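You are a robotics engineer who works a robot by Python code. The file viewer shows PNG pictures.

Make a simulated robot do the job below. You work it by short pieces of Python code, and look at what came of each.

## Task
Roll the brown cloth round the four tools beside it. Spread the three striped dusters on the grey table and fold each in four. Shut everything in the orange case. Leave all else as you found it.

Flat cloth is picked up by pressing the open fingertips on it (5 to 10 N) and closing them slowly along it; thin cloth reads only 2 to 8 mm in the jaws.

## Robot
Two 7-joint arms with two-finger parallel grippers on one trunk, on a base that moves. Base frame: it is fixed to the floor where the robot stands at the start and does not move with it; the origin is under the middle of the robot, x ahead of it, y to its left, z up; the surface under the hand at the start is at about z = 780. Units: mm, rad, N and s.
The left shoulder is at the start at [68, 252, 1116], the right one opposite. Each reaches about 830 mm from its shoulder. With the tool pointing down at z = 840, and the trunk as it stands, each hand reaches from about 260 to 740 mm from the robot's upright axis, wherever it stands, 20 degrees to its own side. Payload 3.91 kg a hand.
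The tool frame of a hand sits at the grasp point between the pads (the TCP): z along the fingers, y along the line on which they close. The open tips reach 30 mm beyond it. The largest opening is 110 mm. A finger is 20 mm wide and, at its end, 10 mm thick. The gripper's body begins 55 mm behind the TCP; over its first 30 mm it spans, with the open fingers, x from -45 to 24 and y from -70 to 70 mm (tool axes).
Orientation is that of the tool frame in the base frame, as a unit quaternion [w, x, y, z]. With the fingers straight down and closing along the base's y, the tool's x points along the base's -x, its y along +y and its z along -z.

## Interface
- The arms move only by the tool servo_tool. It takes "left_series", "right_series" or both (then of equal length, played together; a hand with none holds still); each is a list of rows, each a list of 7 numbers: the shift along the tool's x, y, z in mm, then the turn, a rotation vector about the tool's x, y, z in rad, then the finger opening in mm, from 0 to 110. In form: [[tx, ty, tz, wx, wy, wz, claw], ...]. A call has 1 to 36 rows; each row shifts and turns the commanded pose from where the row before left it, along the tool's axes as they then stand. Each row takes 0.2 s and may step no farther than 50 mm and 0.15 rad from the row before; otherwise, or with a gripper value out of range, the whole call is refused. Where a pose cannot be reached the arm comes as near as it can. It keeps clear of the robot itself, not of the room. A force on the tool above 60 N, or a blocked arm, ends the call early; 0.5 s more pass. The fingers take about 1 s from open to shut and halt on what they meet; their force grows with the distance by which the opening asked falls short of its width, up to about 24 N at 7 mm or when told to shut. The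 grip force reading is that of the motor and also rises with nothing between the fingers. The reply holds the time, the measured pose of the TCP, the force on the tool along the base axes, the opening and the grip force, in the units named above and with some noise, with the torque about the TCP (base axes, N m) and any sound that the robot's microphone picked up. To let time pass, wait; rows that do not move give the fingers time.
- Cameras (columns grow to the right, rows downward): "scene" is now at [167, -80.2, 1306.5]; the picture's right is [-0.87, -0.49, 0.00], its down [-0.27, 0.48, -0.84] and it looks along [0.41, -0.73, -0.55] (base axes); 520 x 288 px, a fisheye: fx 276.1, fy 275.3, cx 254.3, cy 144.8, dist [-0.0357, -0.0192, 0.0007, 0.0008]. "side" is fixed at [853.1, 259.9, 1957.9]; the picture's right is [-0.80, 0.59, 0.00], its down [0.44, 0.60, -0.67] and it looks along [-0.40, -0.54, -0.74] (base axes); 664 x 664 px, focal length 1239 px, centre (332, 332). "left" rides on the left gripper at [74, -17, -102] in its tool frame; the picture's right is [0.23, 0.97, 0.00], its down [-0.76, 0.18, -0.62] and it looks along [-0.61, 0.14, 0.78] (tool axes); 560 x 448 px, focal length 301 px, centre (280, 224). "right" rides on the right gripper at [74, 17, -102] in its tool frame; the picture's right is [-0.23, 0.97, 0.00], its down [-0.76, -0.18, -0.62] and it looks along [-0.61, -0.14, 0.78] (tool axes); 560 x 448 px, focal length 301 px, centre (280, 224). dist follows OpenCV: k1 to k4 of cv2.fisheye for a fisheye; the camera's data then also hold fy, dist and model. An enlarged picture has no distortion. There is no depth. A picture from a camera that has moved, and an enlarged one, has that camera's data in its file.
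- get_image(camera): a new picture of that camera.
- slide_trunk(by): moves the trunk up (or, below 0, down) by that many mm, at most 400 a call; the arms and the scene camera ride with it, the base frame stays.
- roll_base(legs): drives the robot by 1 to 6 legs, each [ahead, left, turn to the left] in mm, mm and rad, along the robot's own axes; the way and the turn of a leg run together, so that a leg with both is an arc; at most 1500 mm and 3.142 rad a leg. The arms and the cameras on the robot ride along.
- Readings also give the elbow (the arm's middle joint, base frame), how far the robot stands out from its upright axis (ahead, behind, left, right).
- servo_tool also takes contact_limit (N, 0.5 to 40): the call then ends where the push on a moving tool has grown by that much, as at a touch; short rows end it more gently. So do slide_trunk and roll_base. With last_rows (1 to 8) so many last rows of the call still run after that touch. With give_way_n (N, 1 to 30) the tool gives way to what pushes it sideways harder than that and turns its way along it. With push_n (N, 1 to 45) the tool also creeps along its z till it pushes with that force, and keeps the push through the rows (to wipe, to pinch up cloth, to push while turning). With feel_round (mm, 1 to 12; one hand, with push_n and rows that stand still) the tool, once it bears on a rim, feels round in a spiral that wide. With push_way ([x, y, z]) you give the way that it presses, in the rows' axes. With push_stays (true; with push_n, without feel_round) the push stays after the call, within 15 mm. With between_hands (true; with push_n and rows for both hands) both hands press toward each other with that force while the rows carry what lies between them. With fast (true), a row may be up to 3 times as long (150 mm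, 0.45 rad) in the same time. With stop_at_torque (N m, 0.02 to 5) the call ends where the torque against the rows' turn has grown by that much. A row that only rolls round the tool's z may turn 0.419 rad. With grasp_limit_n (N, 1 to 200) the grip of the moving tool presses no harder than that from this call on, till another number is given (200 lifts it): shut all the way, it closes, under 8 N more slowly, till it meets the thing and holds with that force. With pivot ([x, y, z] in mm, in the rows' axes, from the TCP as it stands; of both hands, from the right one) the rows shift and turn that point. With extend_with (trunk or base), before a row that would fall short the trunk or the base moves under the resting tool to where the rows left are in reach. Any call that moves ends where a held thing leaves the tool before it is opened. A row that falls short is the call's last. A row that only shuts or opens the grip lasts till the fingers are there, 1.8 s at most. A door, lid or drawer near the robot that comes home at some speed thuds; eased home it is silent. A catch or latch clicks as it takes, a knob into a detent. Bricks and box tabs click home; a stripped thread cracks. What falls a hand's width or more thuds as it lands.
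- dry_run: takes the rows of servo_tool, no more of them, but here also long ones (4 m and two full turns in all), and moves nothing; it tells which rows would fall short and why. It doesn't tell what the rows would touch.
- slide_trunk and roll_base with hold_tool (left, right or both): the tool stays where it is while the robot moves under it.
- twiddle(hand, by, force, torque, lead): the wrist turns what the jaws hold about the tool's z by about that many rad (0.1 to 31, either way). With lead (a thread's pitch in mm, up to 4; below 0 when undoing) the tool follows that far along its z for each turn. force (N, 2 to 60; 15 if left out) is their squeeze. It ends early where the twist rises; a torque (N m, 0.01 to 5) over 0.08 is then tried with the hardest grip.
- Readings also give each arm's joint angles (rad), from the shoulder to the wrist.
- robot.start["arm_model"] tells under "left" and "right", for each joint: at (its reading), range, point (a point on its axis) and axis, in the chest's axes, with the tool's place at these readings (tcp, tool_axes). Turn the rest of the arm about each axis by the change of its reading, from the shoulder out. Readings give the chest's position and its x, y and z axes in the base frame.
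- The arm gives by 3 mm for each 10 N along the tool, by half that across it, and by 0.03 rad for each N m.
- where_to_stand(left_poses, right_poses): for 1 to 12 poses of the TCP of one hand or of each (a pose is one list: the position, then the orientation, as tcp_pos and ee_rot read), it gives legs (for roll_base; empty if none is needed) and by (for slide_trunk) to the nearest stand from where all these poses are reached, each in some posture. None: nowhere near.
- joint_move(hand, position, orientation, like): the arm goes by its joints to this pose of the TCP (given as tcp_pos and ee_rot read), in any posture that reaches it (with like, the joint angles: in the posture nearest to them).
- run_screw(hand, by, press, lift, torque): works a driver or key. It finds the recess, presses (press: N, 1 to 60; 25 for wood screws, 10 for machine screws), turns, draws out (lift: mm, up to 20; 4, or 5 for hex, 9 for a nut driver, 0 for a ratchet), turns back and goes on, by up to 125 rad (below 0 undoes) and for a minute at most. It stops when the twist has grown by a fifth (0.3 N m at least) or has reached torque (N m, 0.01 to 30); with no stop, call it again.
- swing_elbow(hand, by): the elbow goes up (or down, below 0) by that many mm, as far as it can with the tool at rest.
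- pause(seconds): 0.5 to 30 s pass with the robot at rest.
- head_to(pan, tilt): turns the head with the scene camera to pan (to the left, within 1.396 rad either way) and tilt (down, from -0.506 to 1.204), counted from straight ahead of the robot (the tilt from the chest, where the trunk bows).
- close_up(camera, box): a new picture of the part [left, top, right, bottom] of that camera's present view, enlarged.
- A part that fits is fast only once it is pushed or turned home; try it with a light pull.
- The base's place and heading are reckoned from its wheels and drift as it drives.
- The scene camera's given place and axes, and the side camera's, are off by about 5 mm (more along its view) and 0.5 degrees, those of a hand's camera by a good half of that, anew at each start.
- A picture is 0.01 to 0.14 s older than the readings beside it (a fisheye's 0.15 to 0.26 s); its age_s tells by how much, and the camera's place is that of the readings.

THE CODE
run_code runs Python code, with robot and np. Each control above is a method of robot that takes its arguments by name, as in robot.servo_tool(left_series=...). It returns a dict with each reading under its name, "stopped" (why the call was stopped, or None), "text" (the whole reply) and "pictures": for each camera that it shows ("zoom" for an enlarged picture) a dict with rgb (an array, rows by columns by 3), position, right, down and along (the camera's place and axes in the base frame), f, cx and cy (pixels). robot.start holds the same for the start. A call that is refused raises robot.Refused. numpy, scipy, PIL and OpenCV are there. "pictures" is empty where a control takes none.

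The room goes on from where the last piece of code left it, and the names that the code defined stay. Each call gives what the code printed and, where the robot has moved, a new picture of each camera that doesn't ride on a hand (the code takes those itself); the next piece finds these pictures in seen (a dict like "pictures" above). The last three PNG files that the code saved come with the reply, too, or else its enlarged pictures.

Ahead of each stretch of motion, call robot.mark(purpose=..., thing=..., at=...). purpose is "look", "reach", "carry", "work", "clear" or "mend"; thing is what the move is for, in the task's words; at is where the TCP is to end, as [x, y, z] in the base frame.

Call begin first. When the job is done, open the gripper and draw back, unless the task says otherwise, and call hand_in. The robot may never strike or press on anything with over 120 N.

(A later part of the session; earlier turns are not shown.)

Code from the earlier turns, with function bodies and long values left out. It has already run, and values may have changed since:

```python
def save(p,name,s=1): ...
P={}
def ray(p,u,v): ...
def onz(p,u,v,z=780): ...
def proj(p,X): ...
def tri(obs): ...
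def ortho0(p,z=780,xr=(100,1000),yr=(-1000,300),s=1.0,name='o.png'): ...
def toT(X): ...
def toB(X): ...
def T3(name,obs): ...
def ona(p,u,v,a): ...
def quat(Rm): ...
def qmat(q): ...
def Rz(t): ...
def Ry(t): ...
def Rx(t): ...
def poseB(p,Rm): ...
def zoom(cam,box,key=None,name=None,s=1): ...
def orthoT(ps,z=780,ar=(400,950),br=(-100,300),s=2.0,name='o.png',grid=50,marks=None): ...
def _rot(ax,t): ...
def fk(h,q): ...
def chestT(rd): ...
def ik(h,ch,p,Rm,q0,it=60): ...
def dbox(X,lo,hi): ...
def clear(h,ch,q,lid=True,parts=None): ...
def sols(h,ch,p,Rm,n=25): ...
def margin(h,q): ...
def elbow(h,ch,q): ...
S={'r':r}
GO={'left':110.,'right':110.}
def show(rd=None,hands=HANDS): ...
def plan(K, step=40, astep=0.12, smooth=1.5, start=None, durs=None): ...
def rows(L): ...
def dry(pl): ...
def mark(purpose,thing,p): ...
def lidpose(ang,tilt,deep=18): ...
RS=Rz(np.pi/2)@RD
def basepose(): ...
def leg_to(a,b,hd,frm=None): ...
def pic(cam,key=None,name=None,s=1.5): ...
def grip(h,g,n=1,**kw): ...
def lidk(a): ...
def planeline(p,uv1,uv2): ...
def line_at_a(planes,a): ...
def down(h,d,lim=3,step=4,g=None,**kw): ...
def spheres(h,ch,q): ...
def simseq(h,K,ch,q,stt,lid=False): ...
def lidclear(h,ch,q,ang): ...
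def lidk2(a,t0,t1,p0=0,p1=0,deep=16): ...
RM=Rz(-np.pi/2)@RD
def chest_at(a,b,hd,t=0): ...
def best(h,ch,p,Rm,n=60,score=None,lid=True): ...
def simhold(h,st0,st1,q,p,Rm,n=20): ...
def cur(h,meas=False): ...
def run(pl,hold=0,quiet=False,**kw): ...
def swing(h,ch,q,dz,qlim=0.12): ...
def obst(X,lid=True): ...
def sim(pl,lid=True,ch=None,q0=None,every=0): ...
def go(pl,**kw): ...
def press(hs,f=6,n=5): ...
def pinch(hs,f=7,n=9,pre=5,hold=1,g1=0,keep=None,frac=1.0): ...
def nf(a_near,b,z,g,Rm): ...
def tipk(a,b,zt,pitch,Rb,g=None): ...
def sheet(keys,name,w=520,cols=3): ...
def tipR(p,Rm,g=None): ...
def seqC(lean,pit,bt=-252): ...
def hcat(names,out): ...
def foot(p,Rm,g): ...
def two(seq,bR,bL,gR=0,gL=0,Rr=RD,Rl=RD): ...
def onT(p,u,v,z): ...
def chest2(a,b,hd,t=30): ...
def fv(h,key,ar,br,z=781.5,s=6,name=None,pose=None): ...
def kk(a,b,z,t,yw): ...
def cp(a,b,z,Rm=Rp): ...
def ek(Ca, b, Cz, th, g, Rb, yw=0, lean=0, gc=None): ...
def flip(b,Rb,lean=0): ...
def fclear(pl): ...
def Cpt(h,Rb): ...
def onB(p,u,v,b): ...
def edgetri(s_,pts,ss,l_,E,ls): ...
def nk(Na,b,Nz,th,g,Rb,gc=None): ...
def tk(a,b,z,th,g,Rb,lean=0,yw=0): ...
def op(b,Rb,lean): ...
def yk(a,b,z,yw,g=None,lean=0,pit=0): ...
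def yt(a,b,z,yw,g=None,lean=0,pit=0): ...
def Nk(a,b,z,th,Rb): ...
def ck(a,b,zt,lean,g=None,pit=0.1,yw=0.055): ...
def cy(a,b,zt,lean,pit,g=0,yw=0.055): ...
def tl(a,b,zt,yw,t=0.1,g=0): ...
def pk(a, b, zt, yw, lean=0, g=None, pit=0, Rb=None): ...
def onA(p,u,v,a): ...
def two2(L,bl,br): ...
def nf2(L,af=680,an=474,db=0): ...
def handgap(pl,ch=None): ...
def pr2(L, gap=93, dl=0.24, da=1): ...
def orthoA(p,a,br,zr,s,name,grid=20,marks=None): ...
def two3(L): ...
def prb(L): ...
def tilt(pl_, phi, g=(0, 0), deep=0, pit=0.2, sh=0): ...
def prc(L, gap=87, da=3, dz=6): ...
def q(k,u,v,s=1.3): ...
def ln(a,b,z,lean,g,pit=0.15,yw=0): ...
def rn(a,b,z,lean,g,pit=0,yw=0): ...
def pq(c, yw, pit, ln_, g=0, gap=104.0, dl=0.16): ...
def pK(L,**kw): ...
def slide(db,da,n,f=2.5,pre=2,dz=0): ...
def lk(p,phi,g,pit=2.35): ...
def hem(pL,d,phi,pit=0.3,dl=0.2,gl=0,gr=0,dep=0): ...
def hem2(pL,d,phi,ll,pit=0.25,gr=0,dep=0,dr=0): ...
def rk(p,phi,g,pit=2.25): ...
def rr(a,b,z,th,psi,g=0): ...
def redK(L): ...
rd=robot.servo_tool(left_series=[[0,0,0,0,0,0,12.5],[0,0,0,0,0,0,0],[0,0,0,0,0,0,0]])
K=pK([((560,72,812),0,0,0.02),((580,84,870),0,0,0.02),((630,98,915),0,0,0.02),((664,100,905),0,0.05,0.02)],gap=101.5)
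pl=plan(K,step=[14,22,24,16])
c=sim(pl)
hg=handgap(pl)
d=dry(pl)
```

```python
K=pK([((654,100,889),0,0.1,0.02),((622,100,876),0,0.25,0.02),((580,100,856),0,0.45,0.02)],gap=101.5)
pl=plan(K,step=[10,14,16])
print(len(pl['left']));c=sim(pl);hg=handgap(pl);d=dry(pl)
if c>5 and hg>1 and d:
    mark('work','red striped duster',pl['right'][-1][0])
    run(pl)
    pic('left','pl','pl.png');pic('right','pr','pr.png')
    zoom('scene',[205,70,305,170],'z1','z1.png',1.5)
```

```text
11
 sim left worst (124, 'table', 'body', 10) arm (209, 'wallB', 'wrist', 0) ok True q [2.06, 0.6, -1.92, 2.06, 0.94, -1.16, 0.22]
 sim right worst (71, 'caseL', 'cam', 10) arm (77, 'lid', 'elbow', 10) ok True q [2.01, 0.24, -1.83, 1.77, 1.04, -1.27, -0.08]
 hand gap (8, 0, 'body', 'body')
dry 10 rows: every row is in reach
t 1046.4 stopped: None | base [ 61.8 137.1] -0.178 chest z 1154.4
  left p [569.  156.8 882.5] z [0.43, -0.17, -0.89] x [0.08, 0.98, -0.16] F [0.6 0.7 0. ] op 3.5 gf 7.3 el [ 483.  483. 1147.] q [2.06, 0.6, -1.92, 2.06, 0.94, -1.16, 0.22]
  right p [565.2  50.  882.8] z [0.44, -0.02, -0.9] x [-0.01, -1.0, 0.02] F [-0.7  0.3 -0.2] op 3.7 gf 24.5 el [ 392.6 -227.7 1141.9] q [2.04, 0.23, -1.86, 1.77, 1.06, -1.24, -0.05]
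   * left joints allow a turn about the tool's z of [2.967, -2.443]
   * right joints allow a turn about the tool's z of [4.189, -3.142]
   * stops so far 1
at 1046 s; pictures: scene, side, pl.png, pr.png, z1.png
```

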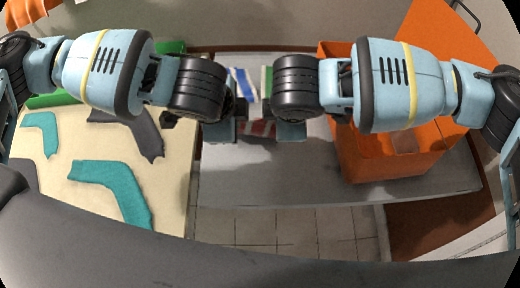

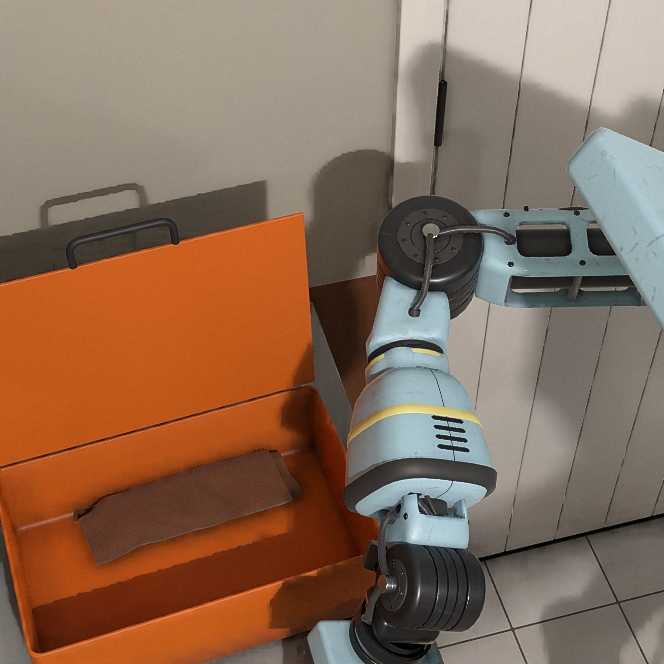

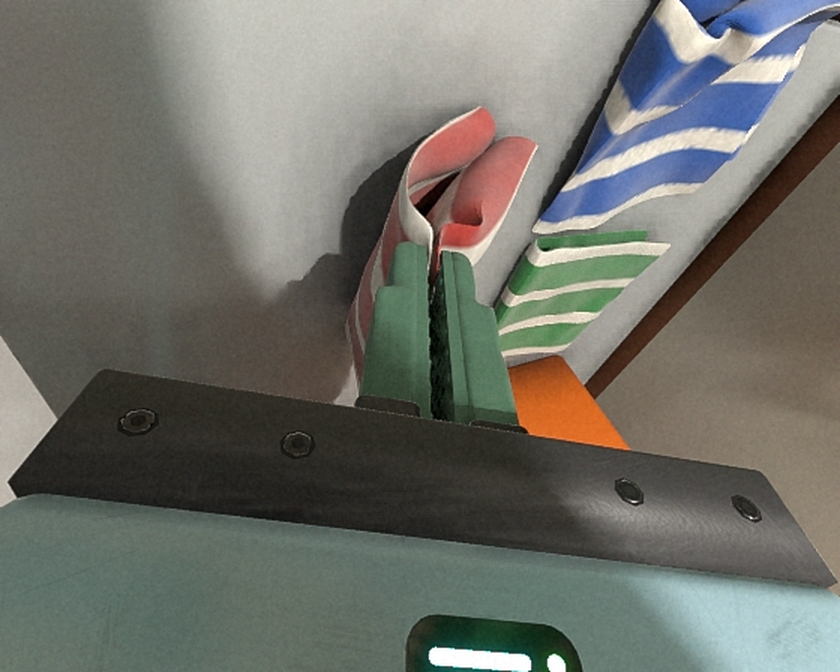

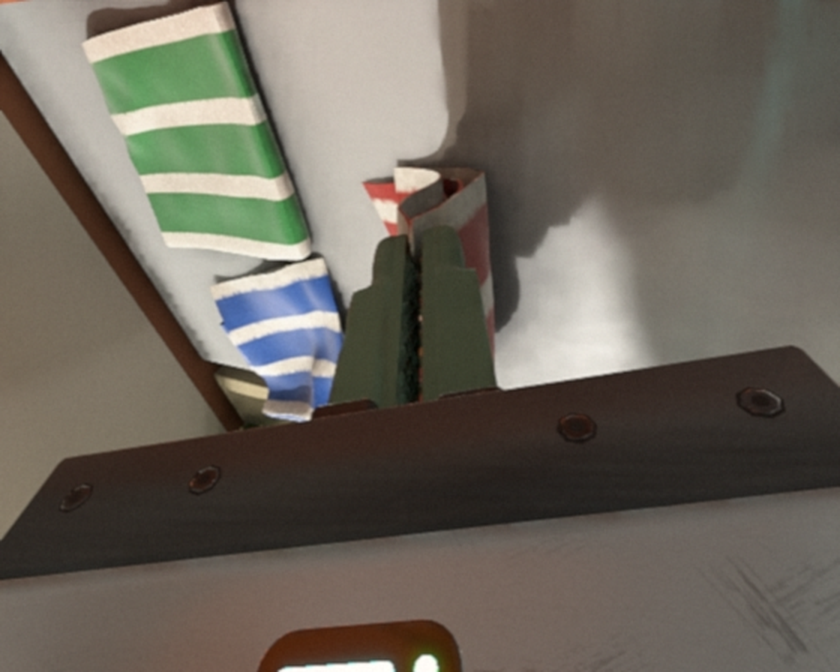

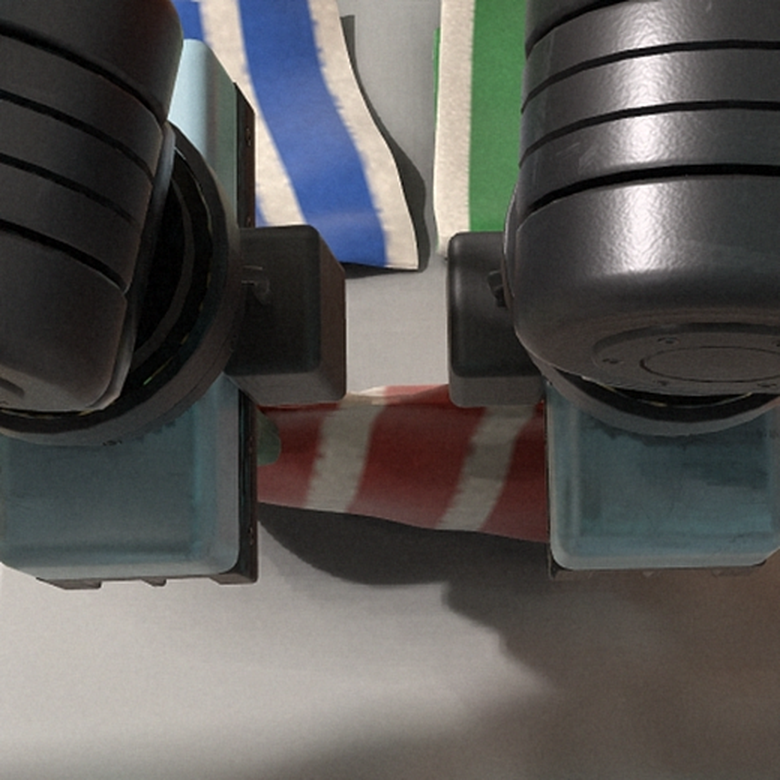

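```python
K=pK([((541,100,827),0,0.62,0.02),((513,100,803),0,0.77,0.02),((502,100,794),0,0.8,0.02)],gap=101.5)
pl=plan(K,step=[16,14,9])
print(len(pl['left']));c=sim(pl);hg=handgap(pl);d=dry(pl);fclear(pl)
if c>5 and hg>1 and d:
    mark('work','red striped duster',pl['right'][-1][0])
    run(pl)
    pic('left','pl','pl.png');pic('right','pr','pr.png')
    zoom('scene',[205,90,305,190],'z1','z1.png',1.5)
```

```text
11
 sim left worst (38, 'table', 'body', 10) arm (123, 'cream', 'wrist', 10) ok True q [1.81, 0.45, -2.13, 2.26, 0.22, -1.57, 0.65]
 sim right worst (43, 'table', 'body', 10) arm (75, 'lid', 'elbow', 3) ok True q [1.86, 0.21, -2.11, 2.08, 0.36, -1.49, 0.46]
 hand gap (9, 10, 'body', 'body')
dry 10 rows: every row is in reach
 fingers vs table left (np.float64(5.5), 10, array([498., 162., 785.]))
 fingers vs table right (np.float64(6.7), 10, array([494.,  60., 787.]))
t 1048.7 stopped: None | base [ 61.8 137.1] -0.178 chest z 1154.7
  left p [481.6 156.6 814.2] z [0.71, -0.18, -0.68] x [0.13, 0.98, -0.13] F [2. 1. 0.] op 3.5 gf 7.1 el [ 483.8  441.7 1063. ] q [1.8, 0.45, -2.13, 2.26, 0.21, -1.57, 0.65]
  right p [479.3  49.9 815.4] z [0.72, -0.02, -0.7] x [-0.02, -1.0, 0.01] F [-0.6 -0.1 -0.3] op 3.5 gf 23.9 el [ 385.5 -223.6 1074.9] q [1.85, 0.22, -2.09, 2.08, 0.36, -1.49, 0.44]
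   * left joints allow a turn about the tool's z of [2.967, -2.443]
   * right joints allow a turn about the tool's z of [4.014, -1.745]
   * stops so far 1
at 1049 s; pictures: scene, side, pl.png, pr.png, z1.png
```

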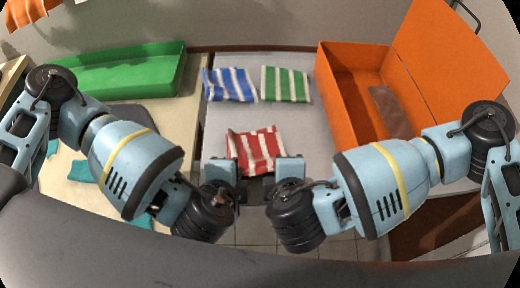

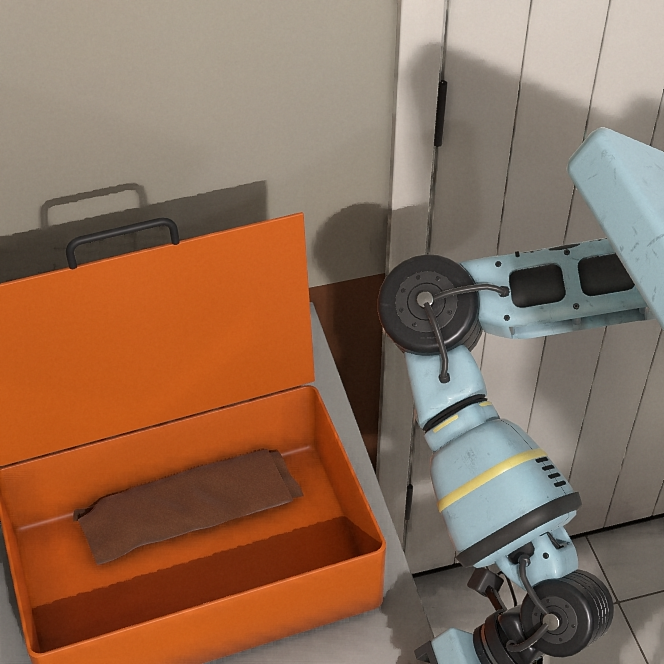

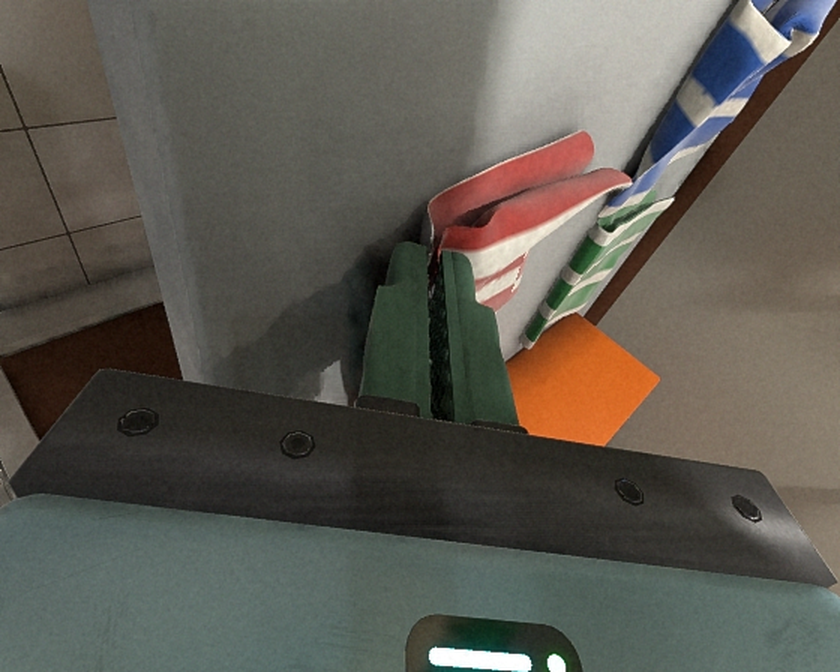

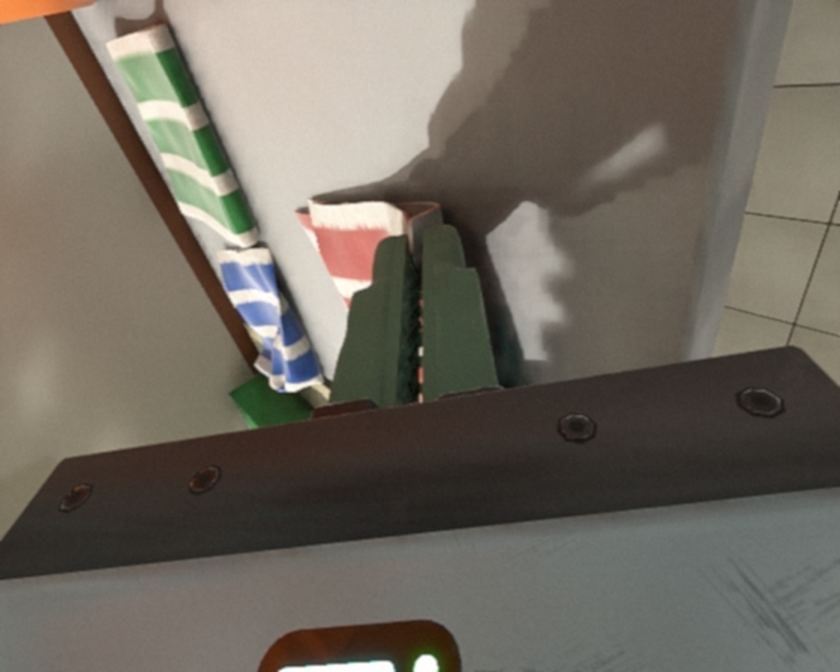

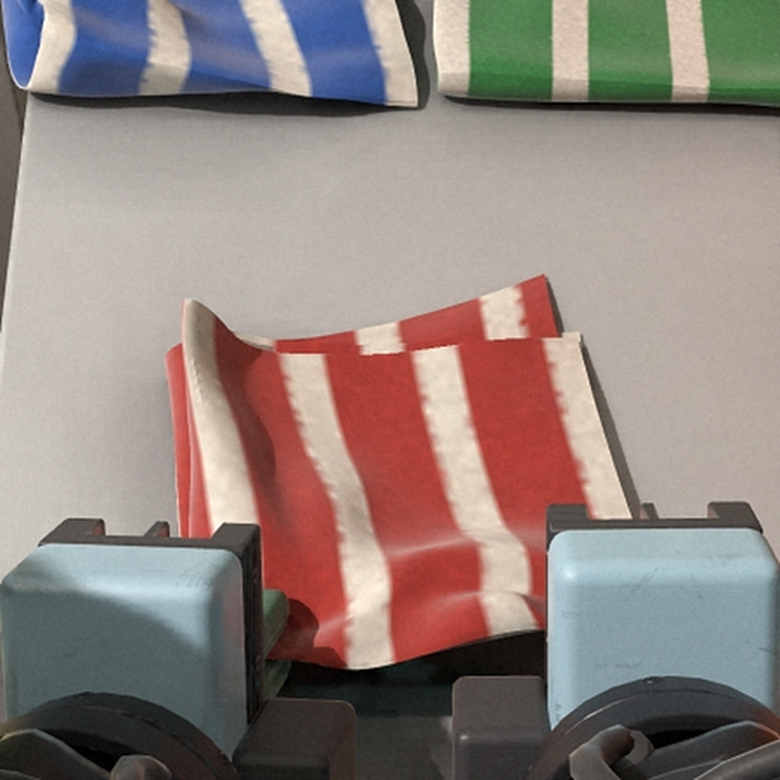

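```python
K=pK([((502,100,800),0,0.8,0.02,18),((475,100,806),0,0.8,0.02,18),((462,100,822),0,0.72,0.02,22)],gap=101.5)
K['left'].append(pk(470,205,875,0,0.2,24,0.4,Rb=RM));K['right'].append(pk(458,62,832,0,0.02,28,0.7,Rb=RS))
pl=plan(K,step=[8,11,14,24],durs=[3,0,0,0])
print(len(pl['left']));c=sim(pl);hg=handgap(pl);d=dry(pl);fclear(pl)
if c>5 and hg>1 and d:
    mark('clear','red striped duster',pl['right'][-1][0])
    run(pl)
    pic('left','pl','pl.png');pic('right','pr')
    zoom('scene',[205,90,305,190],'z1','z1.png',1.5);orthoT(P['z1'],784,(460,680),(0,220),4,'o.png',20)
```

```text
13
 sim left worst (38, 'table', 'body', 0) arm (122, 'cream', 'wrist', 0) ok False q [2.05, 0.79, -1.91, 2.48, 0.88, -1.32, 0.39]
 sim right worst (43, 'table', 'body', 0) arm (77, 'lid', 'elbow', 8) ok True q [1.9, 0.2, -1.99, 2.22, 0.55, -1.6, 0.44]
 hand gap (9, 7, 'body', 'body')
dry 12 rows: every row is in reach
 fingers vs table left (np.float64(5.0), 3, array([493., 162., 785.]))
 fingers vs table right (np.float64(6.5), 3, array([489.,  60., 786.]))
t 1056.5 stopped: None | base [ 61.7 137. ] -0.178 chest z 1155.1
  left p [458.9 209.9 903.1] z [0.38, -0.2, -0.9] x [0.08, 0.98, -0.18] F [ 0.6  0.3 -0.3] op 23.0 gf 0.1 el [ 456.9  540.4 1142.9] q [2.05, 0.78, -1.9, 2.48, 0.88, -1.33, 0.39]
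  right p [438.9  62.4 854.2] z [0.65, -0.02, -0.76] x [-0.01, -1.0, 0.02] F [-0.6  0.2 -0.4] op 27.4 gf 0.0 el [ 391.  -218.5 1091.9] q [1.89, 0.2, -1.99, 2.22, 0.55, -1.6, 0.44]
   * left joints allow a turn about the tool's z of [3.84, -3.316]
   * right joints allow a turn about the tool's z of [4.014, -1.92]
   * stops so far 1
at 1057 s; pictures: scene, side, pl.png, z1.png, o.png
```

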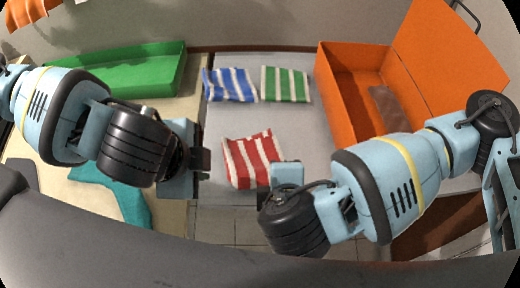

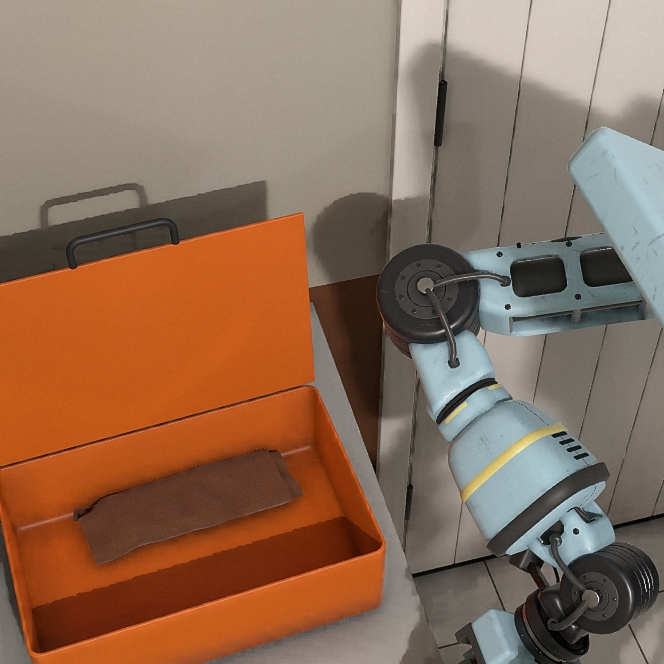

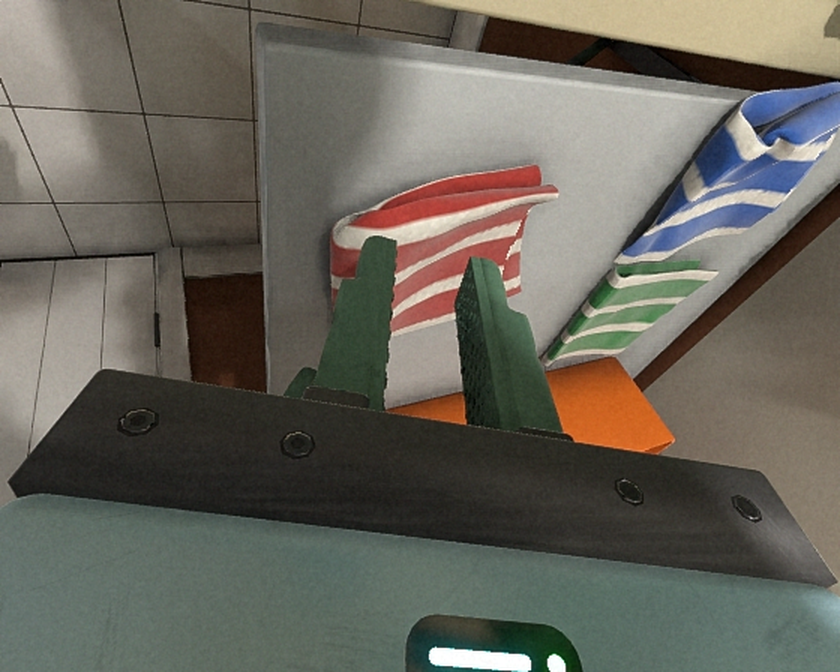

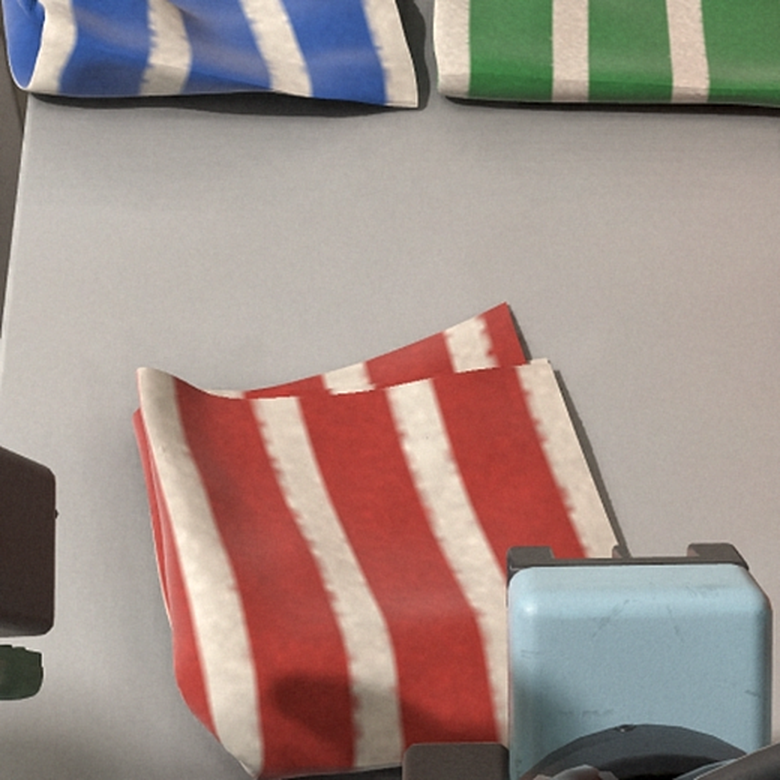

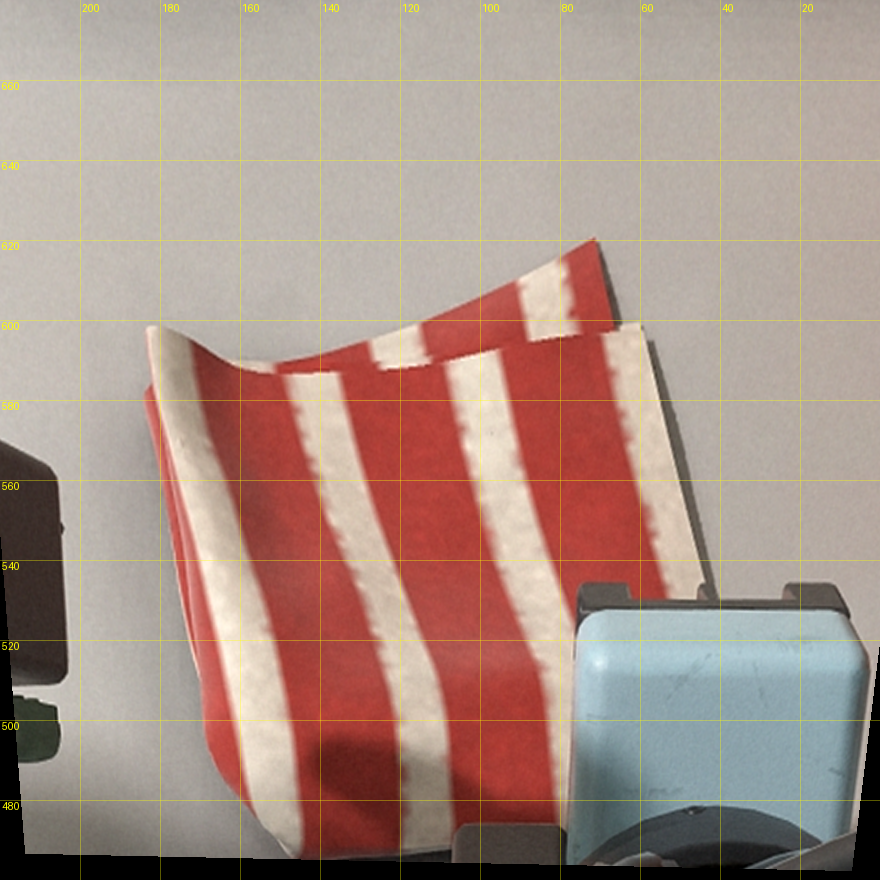

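```python
fv('right','pr',(440,640),(0,200),z=786,s=4,name='a.png')
zoom('side',[0,370,400,664],'sz');orthoT(P['sz'],784,(460,850),(-330,-40),2.4,'o.png',20)
zoom('scene',[305,30,455,190],'z2','z2.png',1.6)
```

```text
at 1057 s; pictures: a.png, o.png, z2.png
```

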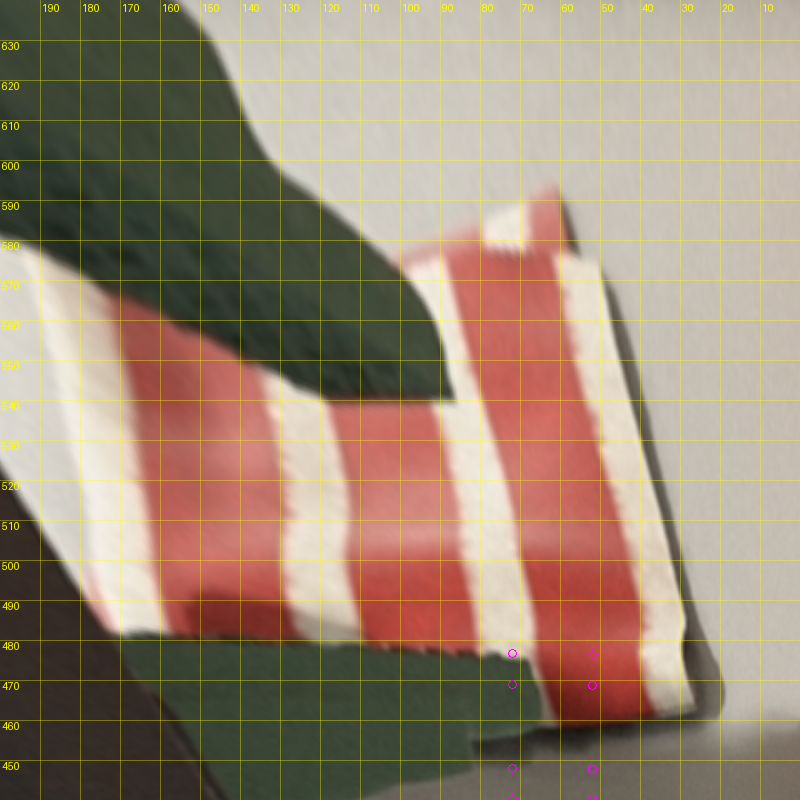

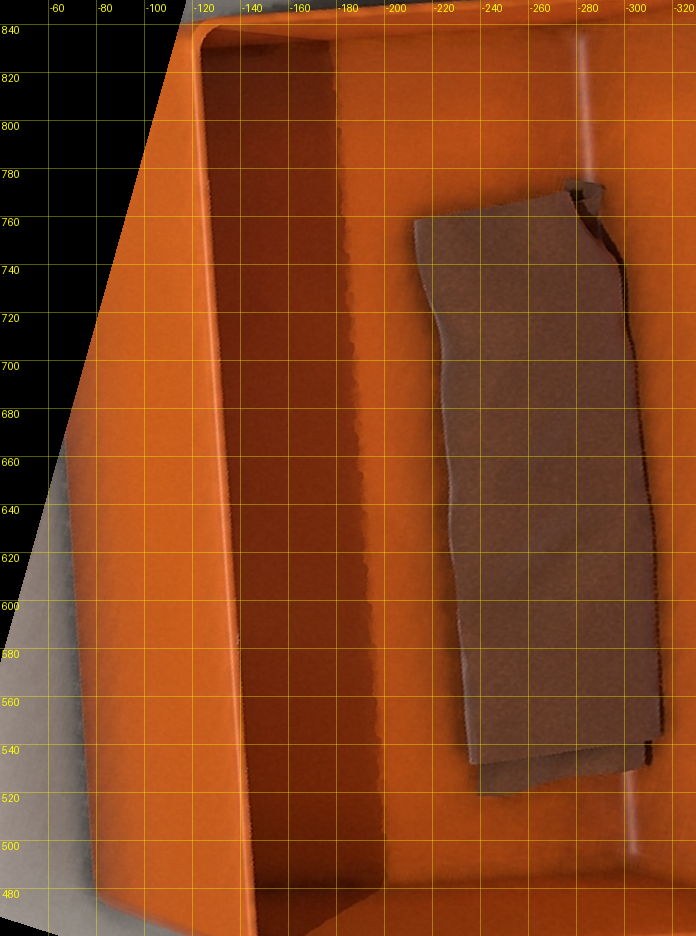

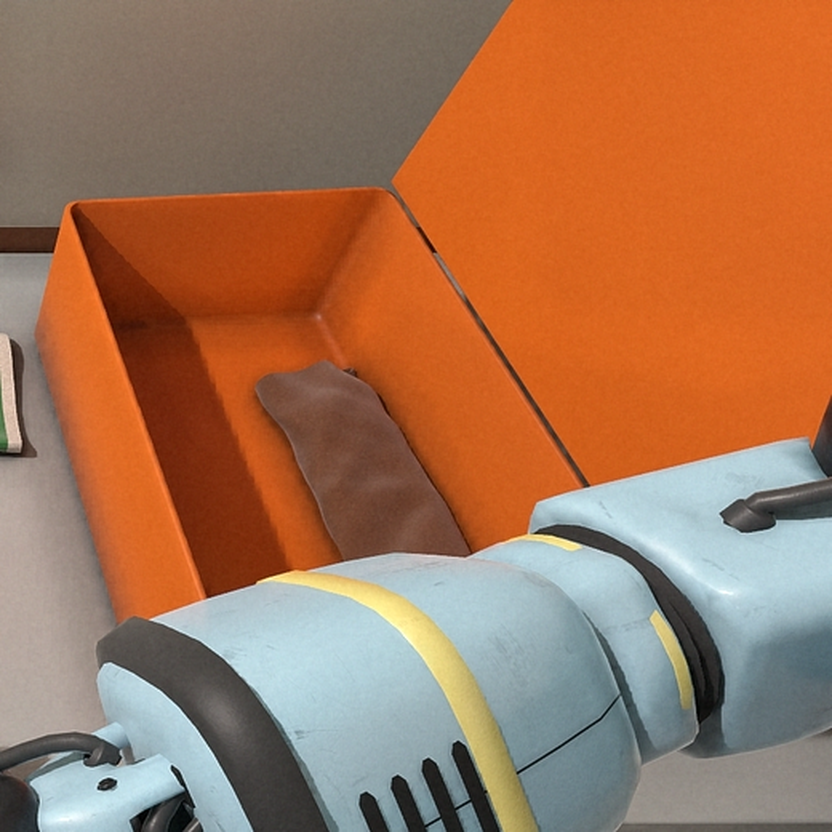

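```python
def rs(a,b,z,th,g,yw=0,lean=0): return pk(a,b,z,yw,lean,g,th,Rb=RS)
pl=plan({'right':[rs(466,90,822,0.3,40,0.06),rs(472,98,803,0.09,40,0.08),rs(472,98,784,0.08,40,0.08)]},step=[20,14,8])
pl2=dict(pl);pl2['left']=[(*cur('left')[:2],GO['left'])]*len(pl['right'])
print(len(pl['right']));c=sim(pl);hg=handgap(pl2);d=dry(pl);fclear(pl)
if c>5 and hg>5 and d:
    mark('reach','red striped duster',pl['right'][-1][0])
    run(pl)
    pic('right','pr','pr.png');pic('left','pl','pl.png')
```

```text
11
 sim right worst (79, 'caseN', 'cam', 10) arm (81, 'lid', 'elbow', 2) ok True q [1.85, 0.13, -1.82, 1.74, 1.27, -1.32, -0.16]
 hand gap (29, 10, 'body', 'wrist')
dry 10 rows: every row is in reach
 fingers vs table right (np.float64(1.6), 10, array([441., 107., 782.]))
t 1058.9 stopped: None | base [ 61.8 137.1] -0.178 chest z 1154.8
  right p [469.   98.1 814.1] z [0.07, 0.0, -1.0] x [0.08, -1.0, 0.0] F [-0.6 -0.1 -0.1] op 40.7 gf 0.1 el [ 395.3 -195.5 1082.1] q [1.85, 0.13, -1.82, 1.73, 1.28, -1.32, -0.17]
   * right joints allow a turn about the tool's z of [3.665, -2.793]
   * stops so far 1
at 1059 s; pictures: scene, side, pr.png, pl.png
```

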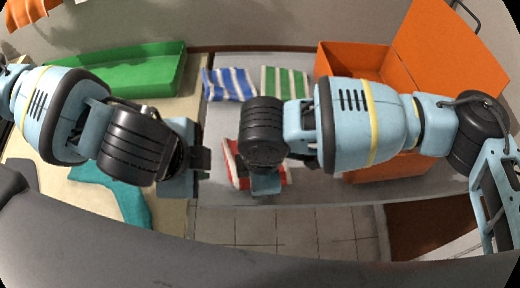

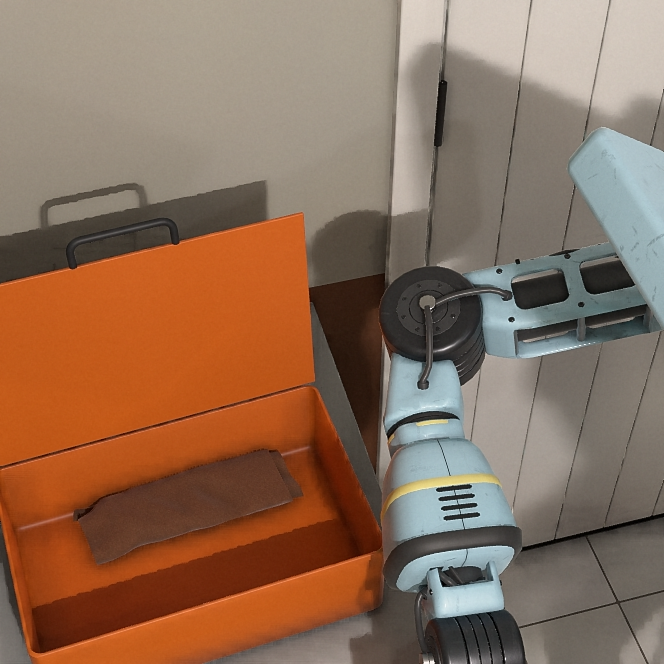

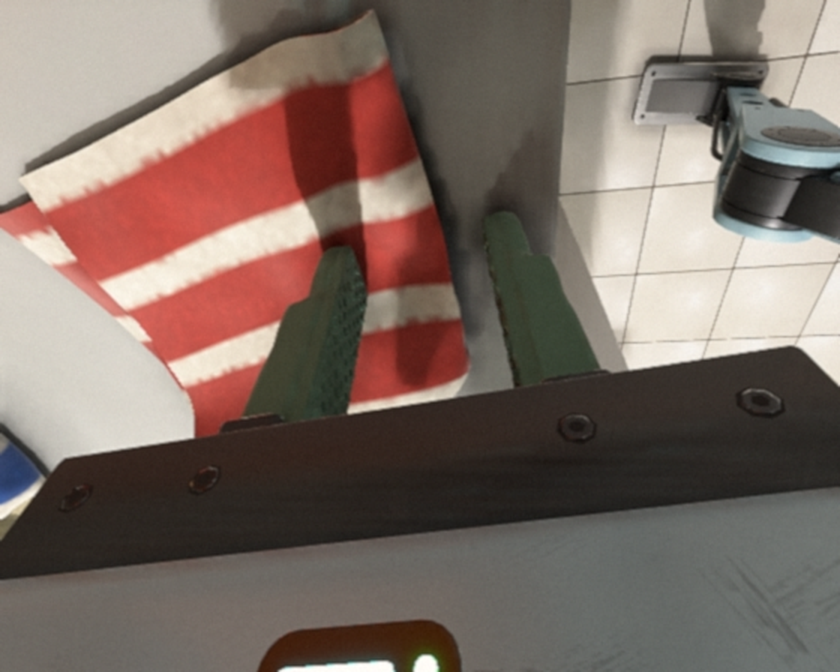

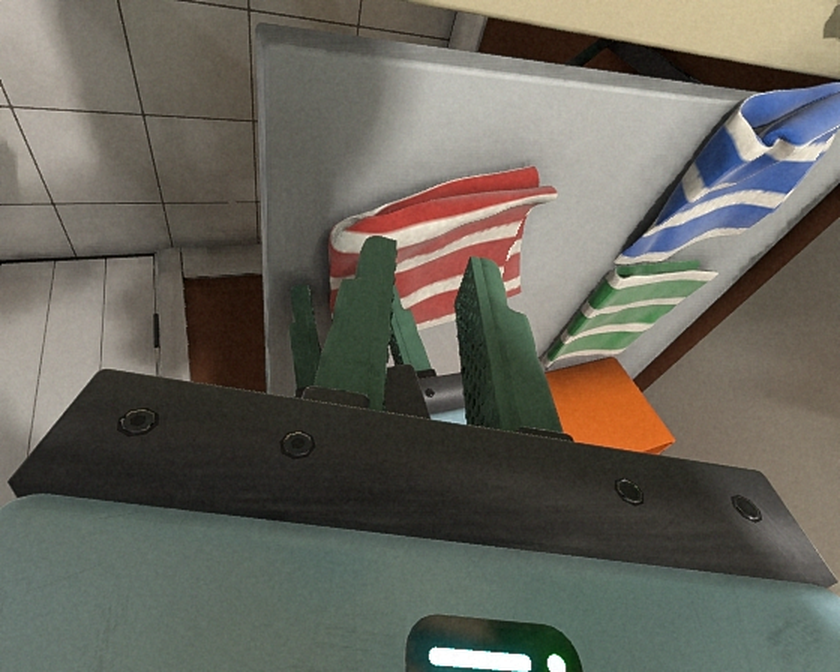

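```python
mark('reach','red striped duster',cur('right')[0])
pinch(['right'],f=5,n=5,pre=2,hold=1)
pic('right','pr','pr.png');pic('left','pl','pl.png')
```

```text
t 1066.3 stopped: None | base [ 61.8 137.1] -0.178 chest z 1154.9
  right p [469.8  98.2 810.7] z [0.08, 0.01, -1.0] x [0.08, -1.0, -0.0] F [-1.5 -0.9  4.9] op 7.1 gf 3.9 el [ 395.2 -195.5 1079.1] q [1.84, 0.13, -1.82, 1.73, 1.27, -1.32, -0.17]
   * left_mean force [0.72, 0.36, -0.31]
   * right_mean force [-1.33, -0.11, 4.32]
   * right joints allow a turn about the tool's z of [3.665, -2.793]
   * stops so far 1
at 1066 s; pictures: scene, side, pr.png, pl.png
```

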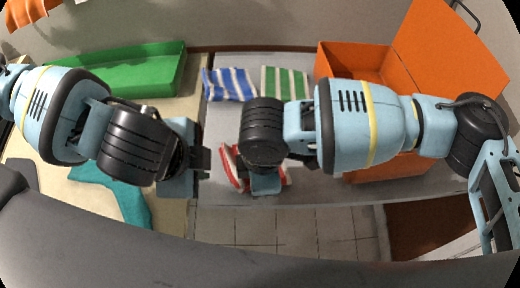

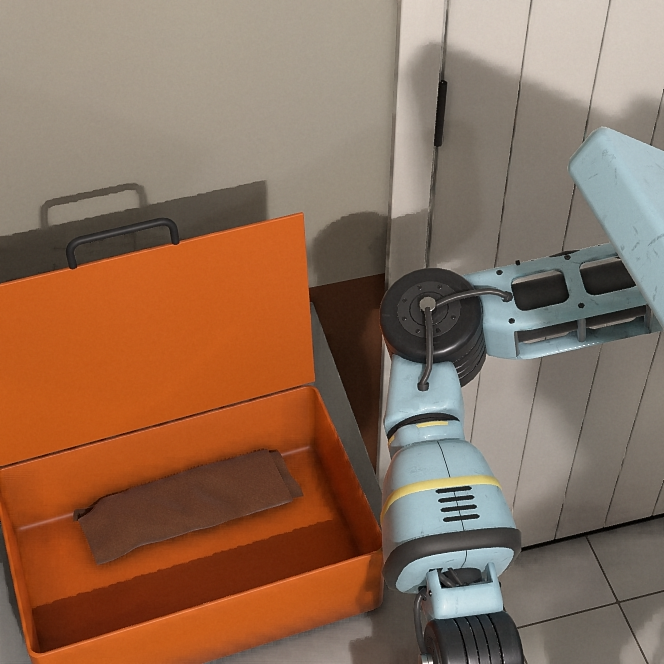

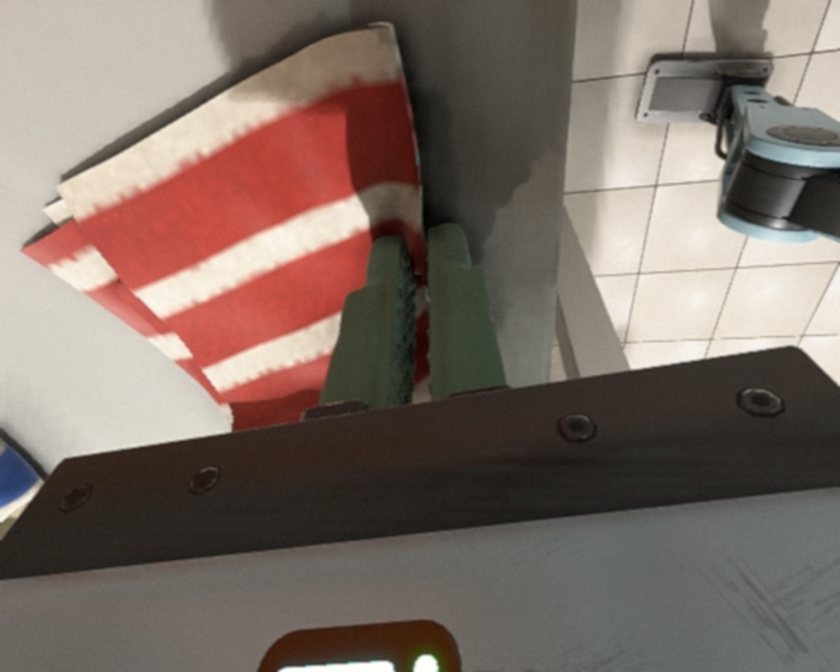

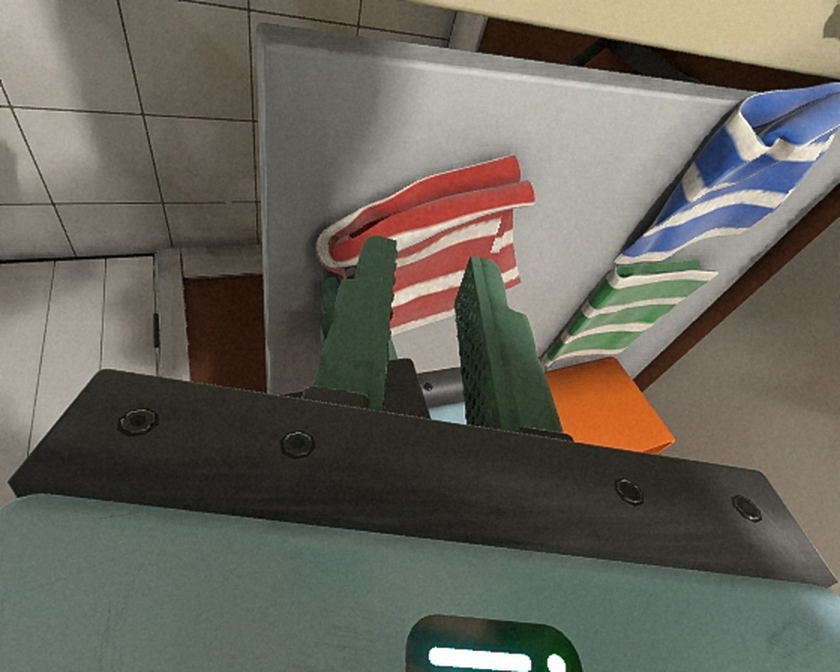

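```python
for nm,uv in [('top',(58,185)),('white',(45,210)),('red',(22,247))]: print(nm,onT(P['pr'],uv[0]/1.5,uv[1]/1.5,783))
zoom('right',[200,100,360,260],'z2','z2.png',1.3)
zoom('left',[190,80,380,240],'z3','z3.png',1.5)
```

```text
top [577.7  55.7 783. ]
white [587.7  62.7 783. ]
red [605.5  74.  783. ]
at 1066 s; pictures: z2.png, z3.png
```

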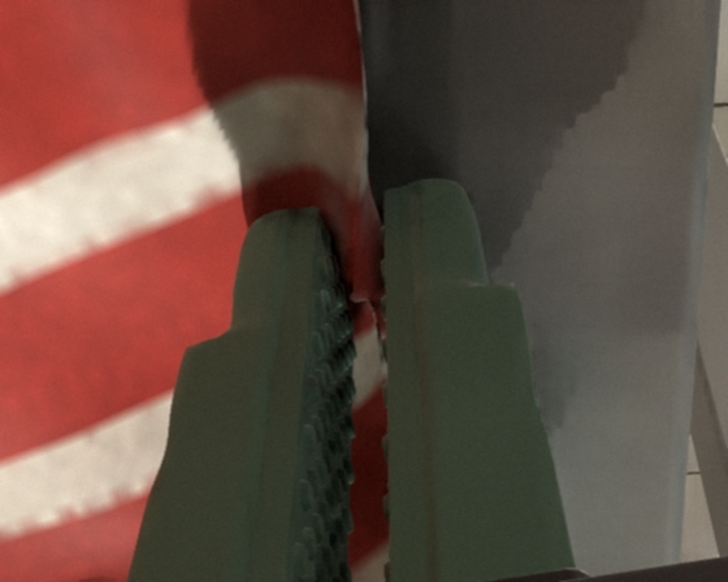

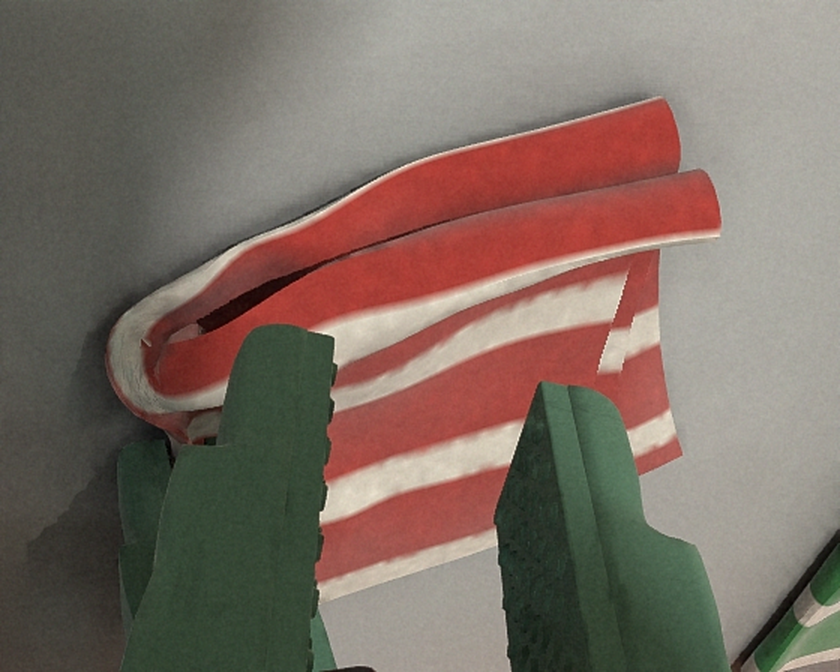

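```python
rd=robot.servo_tool(right_series=[[0,0,0,0,0,0,4.0],[0,0,0,0,0,0,0]]);S['r']=rd;GO['right']=0;show(rd,['right'])
zoom('right',[200,100,360,260],'z2','z2.png',1.3)
```

```text
t 1067.5 stopped: None | base [ 61.8 137.1] -0.178 chest z 1154.8
  right p [469.7  98.2 811.2] z [0.07, 0.01, -1.0] x [0.08, -1.0, -0.0] F [-0.7 -0.2  0.4] op 2.3 gf 24.3 el [ 395.3 -195.5 1080.1] q [1.84, 0.13, -1.82, 1.73, 1.27, -1.32, -0.17]
   * left_mean force [0.73, 0.35, -0.28]
   * right_mean force [-0.81, 0.0, 1.02]
   * right joints allow a turn about the tool's z of [3.665, -2.793]
   * stops so far 1
at 1068 s; pictures: scene, side, z2.png
```

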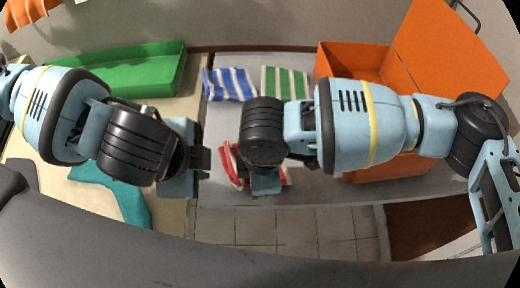

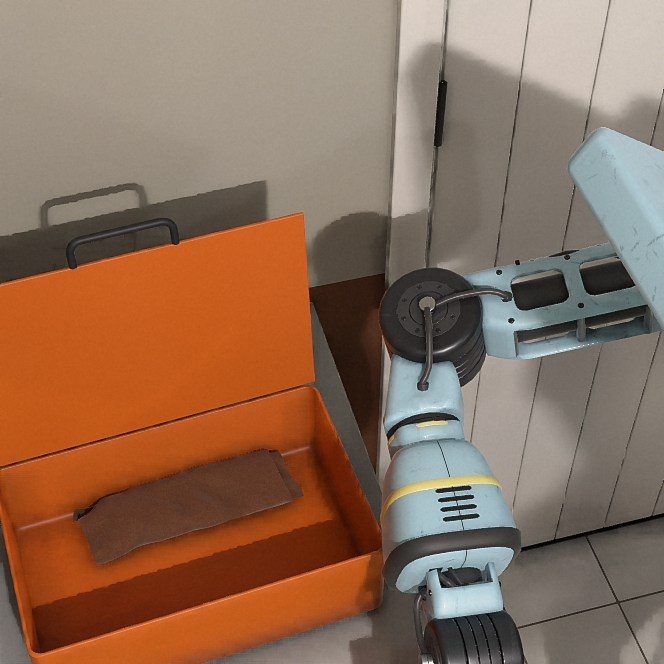

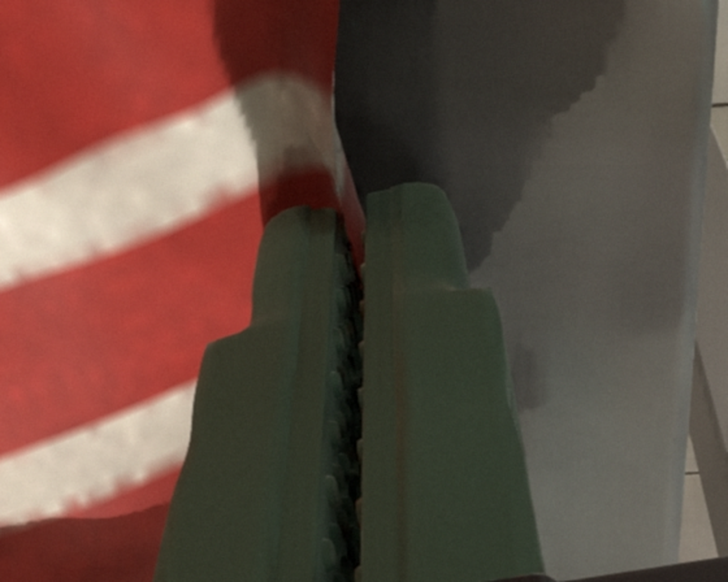

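```python
pic('right','pr');fv('right','pr',(390,630),(0,200),z=779,s=4,name='a.png')
for th in (0.9,1.0,1.1):
    pl=plan({'right':[rs(455,98,785,0.3,0,0.06),rs(425,98,789,0.65,0,0.03),rs(402,98,790,th,0,0.0)]},step=14)
    print(th,len(pl['right']));c=sim(pl);dry(pl);fclear(pl)
    pl2=dict(pl);pl2['left']=[(*cur('left')[:2],GO['left'])]*len(pl['right']);handgap(pl2)
```

```text
0.9 10
 sim right worst (78, 'caseL', 'cam', 0) arm (86, 'caseL', 'fore', 0) ok True q [1.74, -0.04, -2.22, 2.19, 0.25, -1.85, 0.68]
dry 9 rows: every row is in reach
 fingers vs table right (np.float64(0.5), 0, array([463.,  87., 781.]))
 hand gap (25, 2, 'body', 'wrist')
1.0 11
 sim right worst (78, 'caseL', 'cam', 0) arm (86, 'caseL', 'fore', 0) ok True q [1.72, -0.08, -2.28, 2.17, 0.16, -1.93, 0.72]
dry 10 rows: every row is in reach
 fingers vs table right (np.float64(0.5), 0, array([463.,  87., 781.]))
 hand gap (25, 2, 'body', 'wrist')
1.1 12
 sim right worst (78, 'caseL', 'cam', 0) arm (86, 'caseL', 'fore', 0) ok True q [1.79, -0.22, -2.42, 2.14, 0.22, -1.98, 0.92]
dry 11 rows: every row is in reach
 fingers vs table right (np.float64(0.5), 0, array([463.,  87., 781.]))
 hand gap (25, 2, 'body', 'wrist')
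at 1068 s; pictures: scene, side, a.png
```

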